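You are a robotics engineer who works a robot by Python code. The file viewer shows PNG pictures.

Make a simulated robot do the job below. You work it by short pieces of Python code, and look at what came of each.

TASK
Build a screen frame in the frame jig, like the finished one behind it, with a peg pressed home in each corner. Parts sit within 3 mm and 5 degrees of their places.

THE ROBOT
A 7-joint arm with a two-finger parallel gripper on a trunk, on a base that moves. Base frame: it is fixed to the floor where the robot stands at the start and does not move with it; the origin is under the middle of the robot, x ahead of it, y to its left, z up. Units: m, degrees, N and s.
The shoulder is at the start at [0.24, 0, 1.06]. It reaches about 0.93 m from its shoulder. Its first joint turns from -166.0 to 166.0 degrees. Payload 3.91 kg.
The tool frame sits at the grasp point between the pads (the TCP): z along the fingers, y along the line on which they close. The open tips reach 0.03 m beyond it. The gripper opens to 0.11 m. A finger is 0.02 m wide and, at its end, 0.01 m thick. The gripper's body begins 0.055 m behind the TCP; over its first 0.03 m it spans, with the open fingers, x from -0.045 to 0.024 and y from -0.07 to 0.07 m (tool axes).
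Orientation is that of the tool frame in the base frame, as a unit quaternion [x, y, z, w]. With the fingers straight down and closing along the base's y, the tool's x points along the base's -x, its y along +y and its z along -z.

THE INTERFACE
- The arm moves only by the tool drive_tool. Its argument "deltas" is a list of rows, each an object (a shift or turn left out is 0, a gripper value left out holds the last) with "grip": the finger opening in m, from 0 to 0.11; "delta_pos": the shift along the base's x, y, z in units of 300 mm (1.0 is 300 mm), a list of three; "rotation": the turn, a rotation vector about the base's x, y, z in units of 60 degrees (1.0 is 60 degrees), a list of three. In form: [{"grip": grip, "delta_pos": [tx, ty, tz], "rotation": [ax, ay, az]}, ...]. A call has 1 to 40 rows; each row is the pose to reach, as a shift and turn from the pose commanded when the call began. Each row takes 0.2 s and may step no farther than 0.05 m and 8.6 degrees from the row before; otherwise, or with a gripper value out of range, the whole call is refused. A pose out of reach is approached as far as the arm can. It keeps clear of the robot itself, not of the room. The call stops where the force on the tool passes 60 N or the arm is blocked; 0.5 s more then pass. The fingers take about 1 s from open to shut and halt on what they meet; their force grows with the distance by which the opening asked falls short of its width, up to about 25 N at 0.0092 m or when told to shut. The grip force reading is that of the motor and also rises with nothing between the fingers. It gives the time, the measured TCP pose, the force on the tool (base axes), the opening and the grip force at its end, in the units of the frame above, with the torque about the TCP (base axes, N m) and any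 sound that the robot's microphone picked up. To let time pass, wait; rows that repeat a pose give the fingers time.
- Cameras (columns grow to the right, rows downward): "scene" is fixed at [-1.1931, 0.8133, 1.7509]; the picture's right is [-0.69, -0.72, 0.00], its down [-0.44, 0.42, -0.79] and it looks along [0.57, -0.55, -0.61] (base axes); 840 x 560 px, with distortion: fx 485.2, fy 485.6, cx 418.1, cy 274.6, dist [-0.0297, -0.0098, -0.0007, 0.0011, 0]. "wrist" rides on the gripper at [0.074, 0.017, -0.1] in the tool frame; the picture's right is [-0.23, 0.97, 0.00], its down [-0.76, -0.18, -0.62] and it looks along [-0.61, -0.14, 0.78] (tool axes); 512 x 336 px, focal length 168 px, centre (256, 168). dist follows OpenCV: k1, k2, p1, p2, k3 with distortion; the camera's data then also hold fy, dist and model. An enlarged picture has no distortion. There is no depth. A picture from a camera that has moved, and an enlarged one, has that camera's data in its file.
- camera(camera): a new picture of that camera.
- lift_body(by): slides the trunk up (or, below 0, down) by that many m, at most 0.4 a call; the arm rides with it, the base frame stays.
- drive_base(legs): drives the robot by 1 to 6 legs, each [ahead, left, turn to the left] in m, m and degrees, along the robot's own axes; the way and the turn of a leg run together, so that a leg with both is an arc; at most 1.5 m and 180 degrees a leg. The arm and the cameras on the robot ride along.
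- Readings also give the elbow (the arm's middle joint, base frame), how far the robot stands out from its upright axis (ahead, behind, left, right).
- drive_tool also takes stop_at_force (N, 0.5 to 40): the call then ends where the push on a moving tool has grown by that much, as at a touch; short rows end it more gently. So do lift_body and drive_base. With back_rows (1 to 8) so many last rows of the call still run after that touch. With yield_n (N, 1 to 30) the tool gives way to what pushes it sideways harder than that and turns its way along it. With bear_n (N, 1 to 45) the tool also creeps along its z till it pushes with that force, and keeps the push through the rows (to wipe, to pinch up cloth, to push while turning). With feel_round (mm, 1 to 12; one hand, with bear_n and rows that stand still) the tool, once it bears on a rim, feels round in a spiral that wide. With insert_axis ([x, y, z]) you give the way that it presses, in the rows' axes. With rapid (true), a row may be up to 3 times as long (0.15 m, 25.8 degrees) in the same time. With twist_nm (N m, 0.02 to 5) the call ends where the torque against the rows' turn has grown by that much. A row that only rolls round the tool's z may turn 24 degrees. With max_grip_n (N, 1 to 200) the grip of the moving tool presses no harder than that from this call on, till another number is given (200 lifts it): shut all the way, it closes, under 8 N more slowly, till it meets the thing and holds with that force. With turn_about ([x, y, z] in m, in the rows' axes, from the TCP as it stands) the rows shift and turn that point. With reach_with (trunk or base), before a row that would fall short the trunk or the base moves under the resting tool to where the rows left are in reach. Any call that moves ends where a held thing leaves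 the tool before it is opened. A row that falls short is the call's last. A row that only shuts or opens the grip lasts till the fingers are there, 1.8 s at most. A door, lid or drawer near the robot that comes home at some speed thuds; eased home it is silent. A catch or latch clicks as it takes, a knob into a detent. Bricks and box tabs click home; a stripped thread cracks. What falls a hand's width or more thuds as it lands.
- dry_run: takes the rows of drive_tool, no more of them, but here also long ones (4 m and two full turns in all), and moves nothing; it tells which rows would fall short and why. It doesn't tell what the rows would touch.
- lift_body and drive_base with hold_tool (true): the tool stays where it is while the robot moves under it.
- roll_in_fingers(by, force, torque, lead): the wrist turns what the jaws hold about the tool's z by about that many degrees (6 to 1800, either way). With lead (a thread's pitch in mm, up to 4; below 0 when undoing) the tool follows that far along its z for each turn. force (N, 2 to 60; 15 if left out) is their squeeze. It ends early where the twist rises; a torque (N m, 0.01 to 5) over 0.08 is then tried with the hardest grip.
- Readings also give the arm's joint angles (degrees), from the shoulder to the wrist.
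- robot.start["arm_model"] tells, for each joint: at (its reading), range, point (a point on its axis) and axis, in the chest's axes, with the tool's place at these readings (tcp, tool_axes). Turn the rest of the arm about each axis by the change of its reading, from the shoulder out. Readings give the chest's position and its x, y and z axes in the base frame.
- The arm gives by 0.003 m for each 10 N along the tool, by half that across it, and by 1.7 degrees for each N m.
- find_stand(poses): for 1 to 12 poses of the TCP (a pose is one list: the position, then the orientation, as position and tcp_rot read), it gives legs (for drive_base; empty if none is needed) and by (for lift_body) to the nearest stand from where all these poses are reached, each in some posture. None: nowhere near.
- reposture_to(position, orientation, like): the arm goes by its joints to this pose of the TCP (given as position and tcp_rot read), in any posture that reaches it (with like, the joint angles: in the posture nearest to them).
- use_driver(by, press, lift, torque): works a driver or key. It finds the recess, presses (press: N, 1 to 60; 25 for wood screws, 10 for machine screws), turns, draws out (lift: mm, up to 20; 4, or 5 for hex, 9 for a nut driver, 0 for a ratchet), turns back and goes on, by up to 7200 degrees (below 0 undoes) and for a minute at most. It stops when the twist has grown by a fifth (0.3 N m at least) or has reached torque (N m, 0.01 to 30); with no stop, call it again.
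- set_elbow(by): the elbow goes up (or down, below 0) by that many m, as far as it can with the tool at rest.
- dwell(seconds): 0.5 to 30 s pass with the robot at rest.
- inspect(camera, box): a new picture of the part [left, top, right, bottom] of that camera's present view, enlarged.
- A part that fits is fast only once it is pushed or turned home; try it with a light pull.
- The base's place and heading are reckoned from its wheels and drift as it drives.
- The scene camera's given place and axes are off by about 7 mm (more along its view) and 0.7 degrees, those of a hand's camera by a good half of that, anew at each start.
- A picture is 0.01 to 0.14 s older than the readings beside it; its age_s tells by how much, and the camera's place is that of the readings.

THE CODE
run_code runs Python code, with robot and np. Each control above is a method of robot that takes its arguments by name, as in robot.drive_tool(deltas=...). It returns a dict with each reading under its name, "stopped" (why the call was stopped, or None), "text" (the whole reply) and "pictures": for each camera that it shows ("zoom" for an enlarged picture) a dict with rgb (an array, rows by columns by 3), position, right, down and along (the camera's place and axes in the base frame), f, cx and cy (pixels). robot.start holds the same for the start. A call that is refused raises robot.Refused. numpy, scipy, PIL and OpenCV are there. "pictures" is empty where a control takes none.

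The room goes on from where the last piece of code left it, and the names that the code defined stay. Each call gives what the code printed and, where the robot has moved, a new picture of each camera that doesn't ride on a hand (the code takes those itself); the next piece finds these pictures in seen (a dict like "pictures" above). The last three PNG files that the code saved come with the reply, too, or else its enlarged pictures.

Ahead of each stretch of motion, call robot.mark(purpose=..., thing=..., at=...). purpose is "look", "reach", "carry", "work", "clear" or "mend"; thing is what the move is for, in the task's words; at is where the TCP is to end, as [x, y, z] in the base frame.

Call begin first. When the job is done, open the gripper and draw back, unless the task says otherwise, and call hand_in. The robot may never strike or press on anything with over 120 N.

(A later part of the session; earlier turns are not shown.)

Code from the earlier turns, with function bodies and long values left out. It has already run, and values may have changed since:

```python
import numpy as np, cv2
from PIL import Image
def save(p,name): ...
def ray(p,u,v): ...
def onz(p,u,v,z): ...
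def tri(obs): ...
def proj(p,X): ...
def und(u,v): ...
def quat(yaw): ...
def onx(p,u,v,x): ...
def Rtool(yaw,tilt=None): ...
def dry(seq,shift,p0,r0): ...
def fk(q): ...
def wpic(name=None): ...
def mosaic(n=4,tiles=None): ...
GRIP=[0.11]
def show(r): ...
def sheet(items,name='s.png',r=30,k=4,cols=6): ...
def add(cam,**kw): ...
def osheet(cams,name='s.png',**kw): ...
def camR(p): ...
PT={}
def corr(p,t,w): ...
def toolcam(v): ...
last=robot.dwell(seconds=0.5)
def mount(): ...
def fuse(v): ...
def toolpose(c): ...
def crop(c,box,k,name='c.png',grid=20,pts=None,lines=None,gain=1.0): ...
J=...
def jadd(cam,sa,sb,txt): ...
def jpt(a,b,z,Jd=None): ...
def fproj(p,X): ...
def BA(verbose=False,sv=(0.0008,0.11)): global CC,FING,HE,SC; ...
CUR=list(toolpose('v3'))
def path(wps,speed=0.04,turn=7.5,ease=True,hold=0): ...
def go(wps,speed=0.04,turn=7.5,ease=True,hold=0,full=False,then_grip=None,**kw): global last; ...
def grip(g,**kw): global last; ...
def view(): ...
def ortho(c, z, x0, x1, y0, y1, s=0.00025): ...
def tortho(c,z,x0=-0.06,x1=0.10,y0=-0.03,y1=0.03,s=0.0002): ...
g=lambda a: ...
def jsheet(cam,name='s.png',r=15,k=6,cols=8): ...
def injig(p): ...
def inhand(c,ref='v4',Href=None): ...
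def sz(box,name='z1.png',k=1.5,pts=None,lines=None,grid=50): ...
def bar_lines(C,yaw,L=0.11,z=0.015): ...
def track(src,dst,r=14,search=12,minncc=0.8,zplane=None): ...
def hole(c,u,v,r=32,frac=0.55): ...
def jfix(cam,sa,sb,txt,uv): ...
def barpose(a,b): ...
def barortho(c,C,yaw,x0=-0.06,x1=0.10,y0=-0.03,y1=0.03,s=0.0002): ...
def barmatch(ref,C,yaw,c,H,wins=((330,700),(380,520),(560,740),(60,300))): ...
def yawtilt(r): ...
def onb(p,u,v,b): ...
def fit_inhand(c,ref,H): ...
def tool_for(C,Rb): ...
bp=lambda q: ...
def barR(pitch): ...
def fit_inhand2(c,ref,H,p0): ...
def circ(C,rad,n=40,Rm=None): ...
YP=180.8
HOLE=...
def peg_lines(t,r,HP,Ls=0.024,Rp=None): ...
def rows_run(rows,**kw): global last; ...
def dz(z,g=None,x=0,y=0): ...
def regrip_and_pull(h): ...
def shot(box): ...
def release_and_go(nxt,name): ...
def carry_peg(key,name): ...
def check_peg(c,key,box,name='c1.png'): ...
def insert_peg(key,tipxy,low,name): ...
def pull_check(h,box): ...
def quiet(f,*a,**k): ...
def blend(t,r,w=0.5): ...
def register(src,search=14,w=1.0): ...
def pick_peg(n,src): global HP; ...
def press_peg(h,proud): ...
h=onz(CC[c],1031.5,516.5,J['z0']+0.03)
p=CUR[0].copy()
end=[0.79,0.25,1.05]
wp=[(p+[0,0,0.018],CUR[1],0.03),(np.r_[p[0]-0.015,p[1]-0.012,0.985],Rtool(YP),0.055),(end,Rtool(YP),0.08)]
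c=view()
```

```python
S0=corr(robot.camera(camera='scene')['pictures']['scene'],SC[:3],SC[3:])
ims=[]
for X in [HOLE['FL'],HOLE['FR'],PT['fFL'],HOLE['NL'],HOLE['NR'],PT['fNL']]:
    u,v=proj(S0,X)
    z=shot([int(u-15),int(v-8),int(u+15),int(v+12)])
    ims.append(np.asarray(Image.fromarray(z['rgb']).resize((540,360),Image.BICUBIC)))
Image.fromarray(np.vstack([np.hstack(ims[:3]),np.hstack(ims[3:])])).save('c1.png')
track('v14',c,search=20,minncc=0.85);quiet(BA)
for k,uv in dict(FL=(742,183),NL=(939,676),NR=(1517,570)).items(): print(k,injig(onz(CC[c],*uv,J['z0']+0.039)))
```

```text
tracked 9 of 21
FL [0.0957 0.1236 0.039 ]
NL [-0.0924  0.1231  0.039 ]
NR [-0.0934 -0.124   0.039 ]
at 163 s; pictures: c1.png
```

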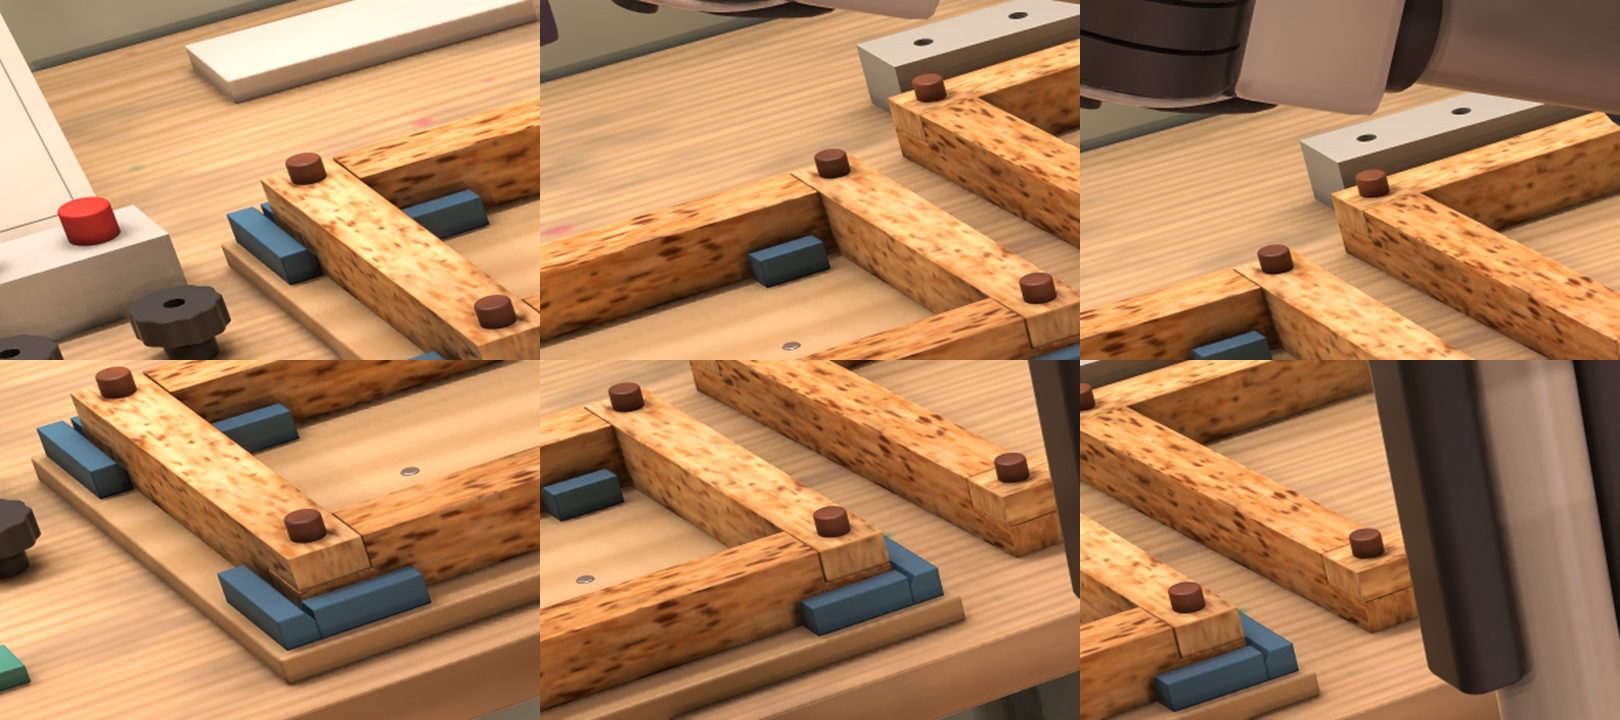

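Request:
hand_in()

```text
Handed in.
```

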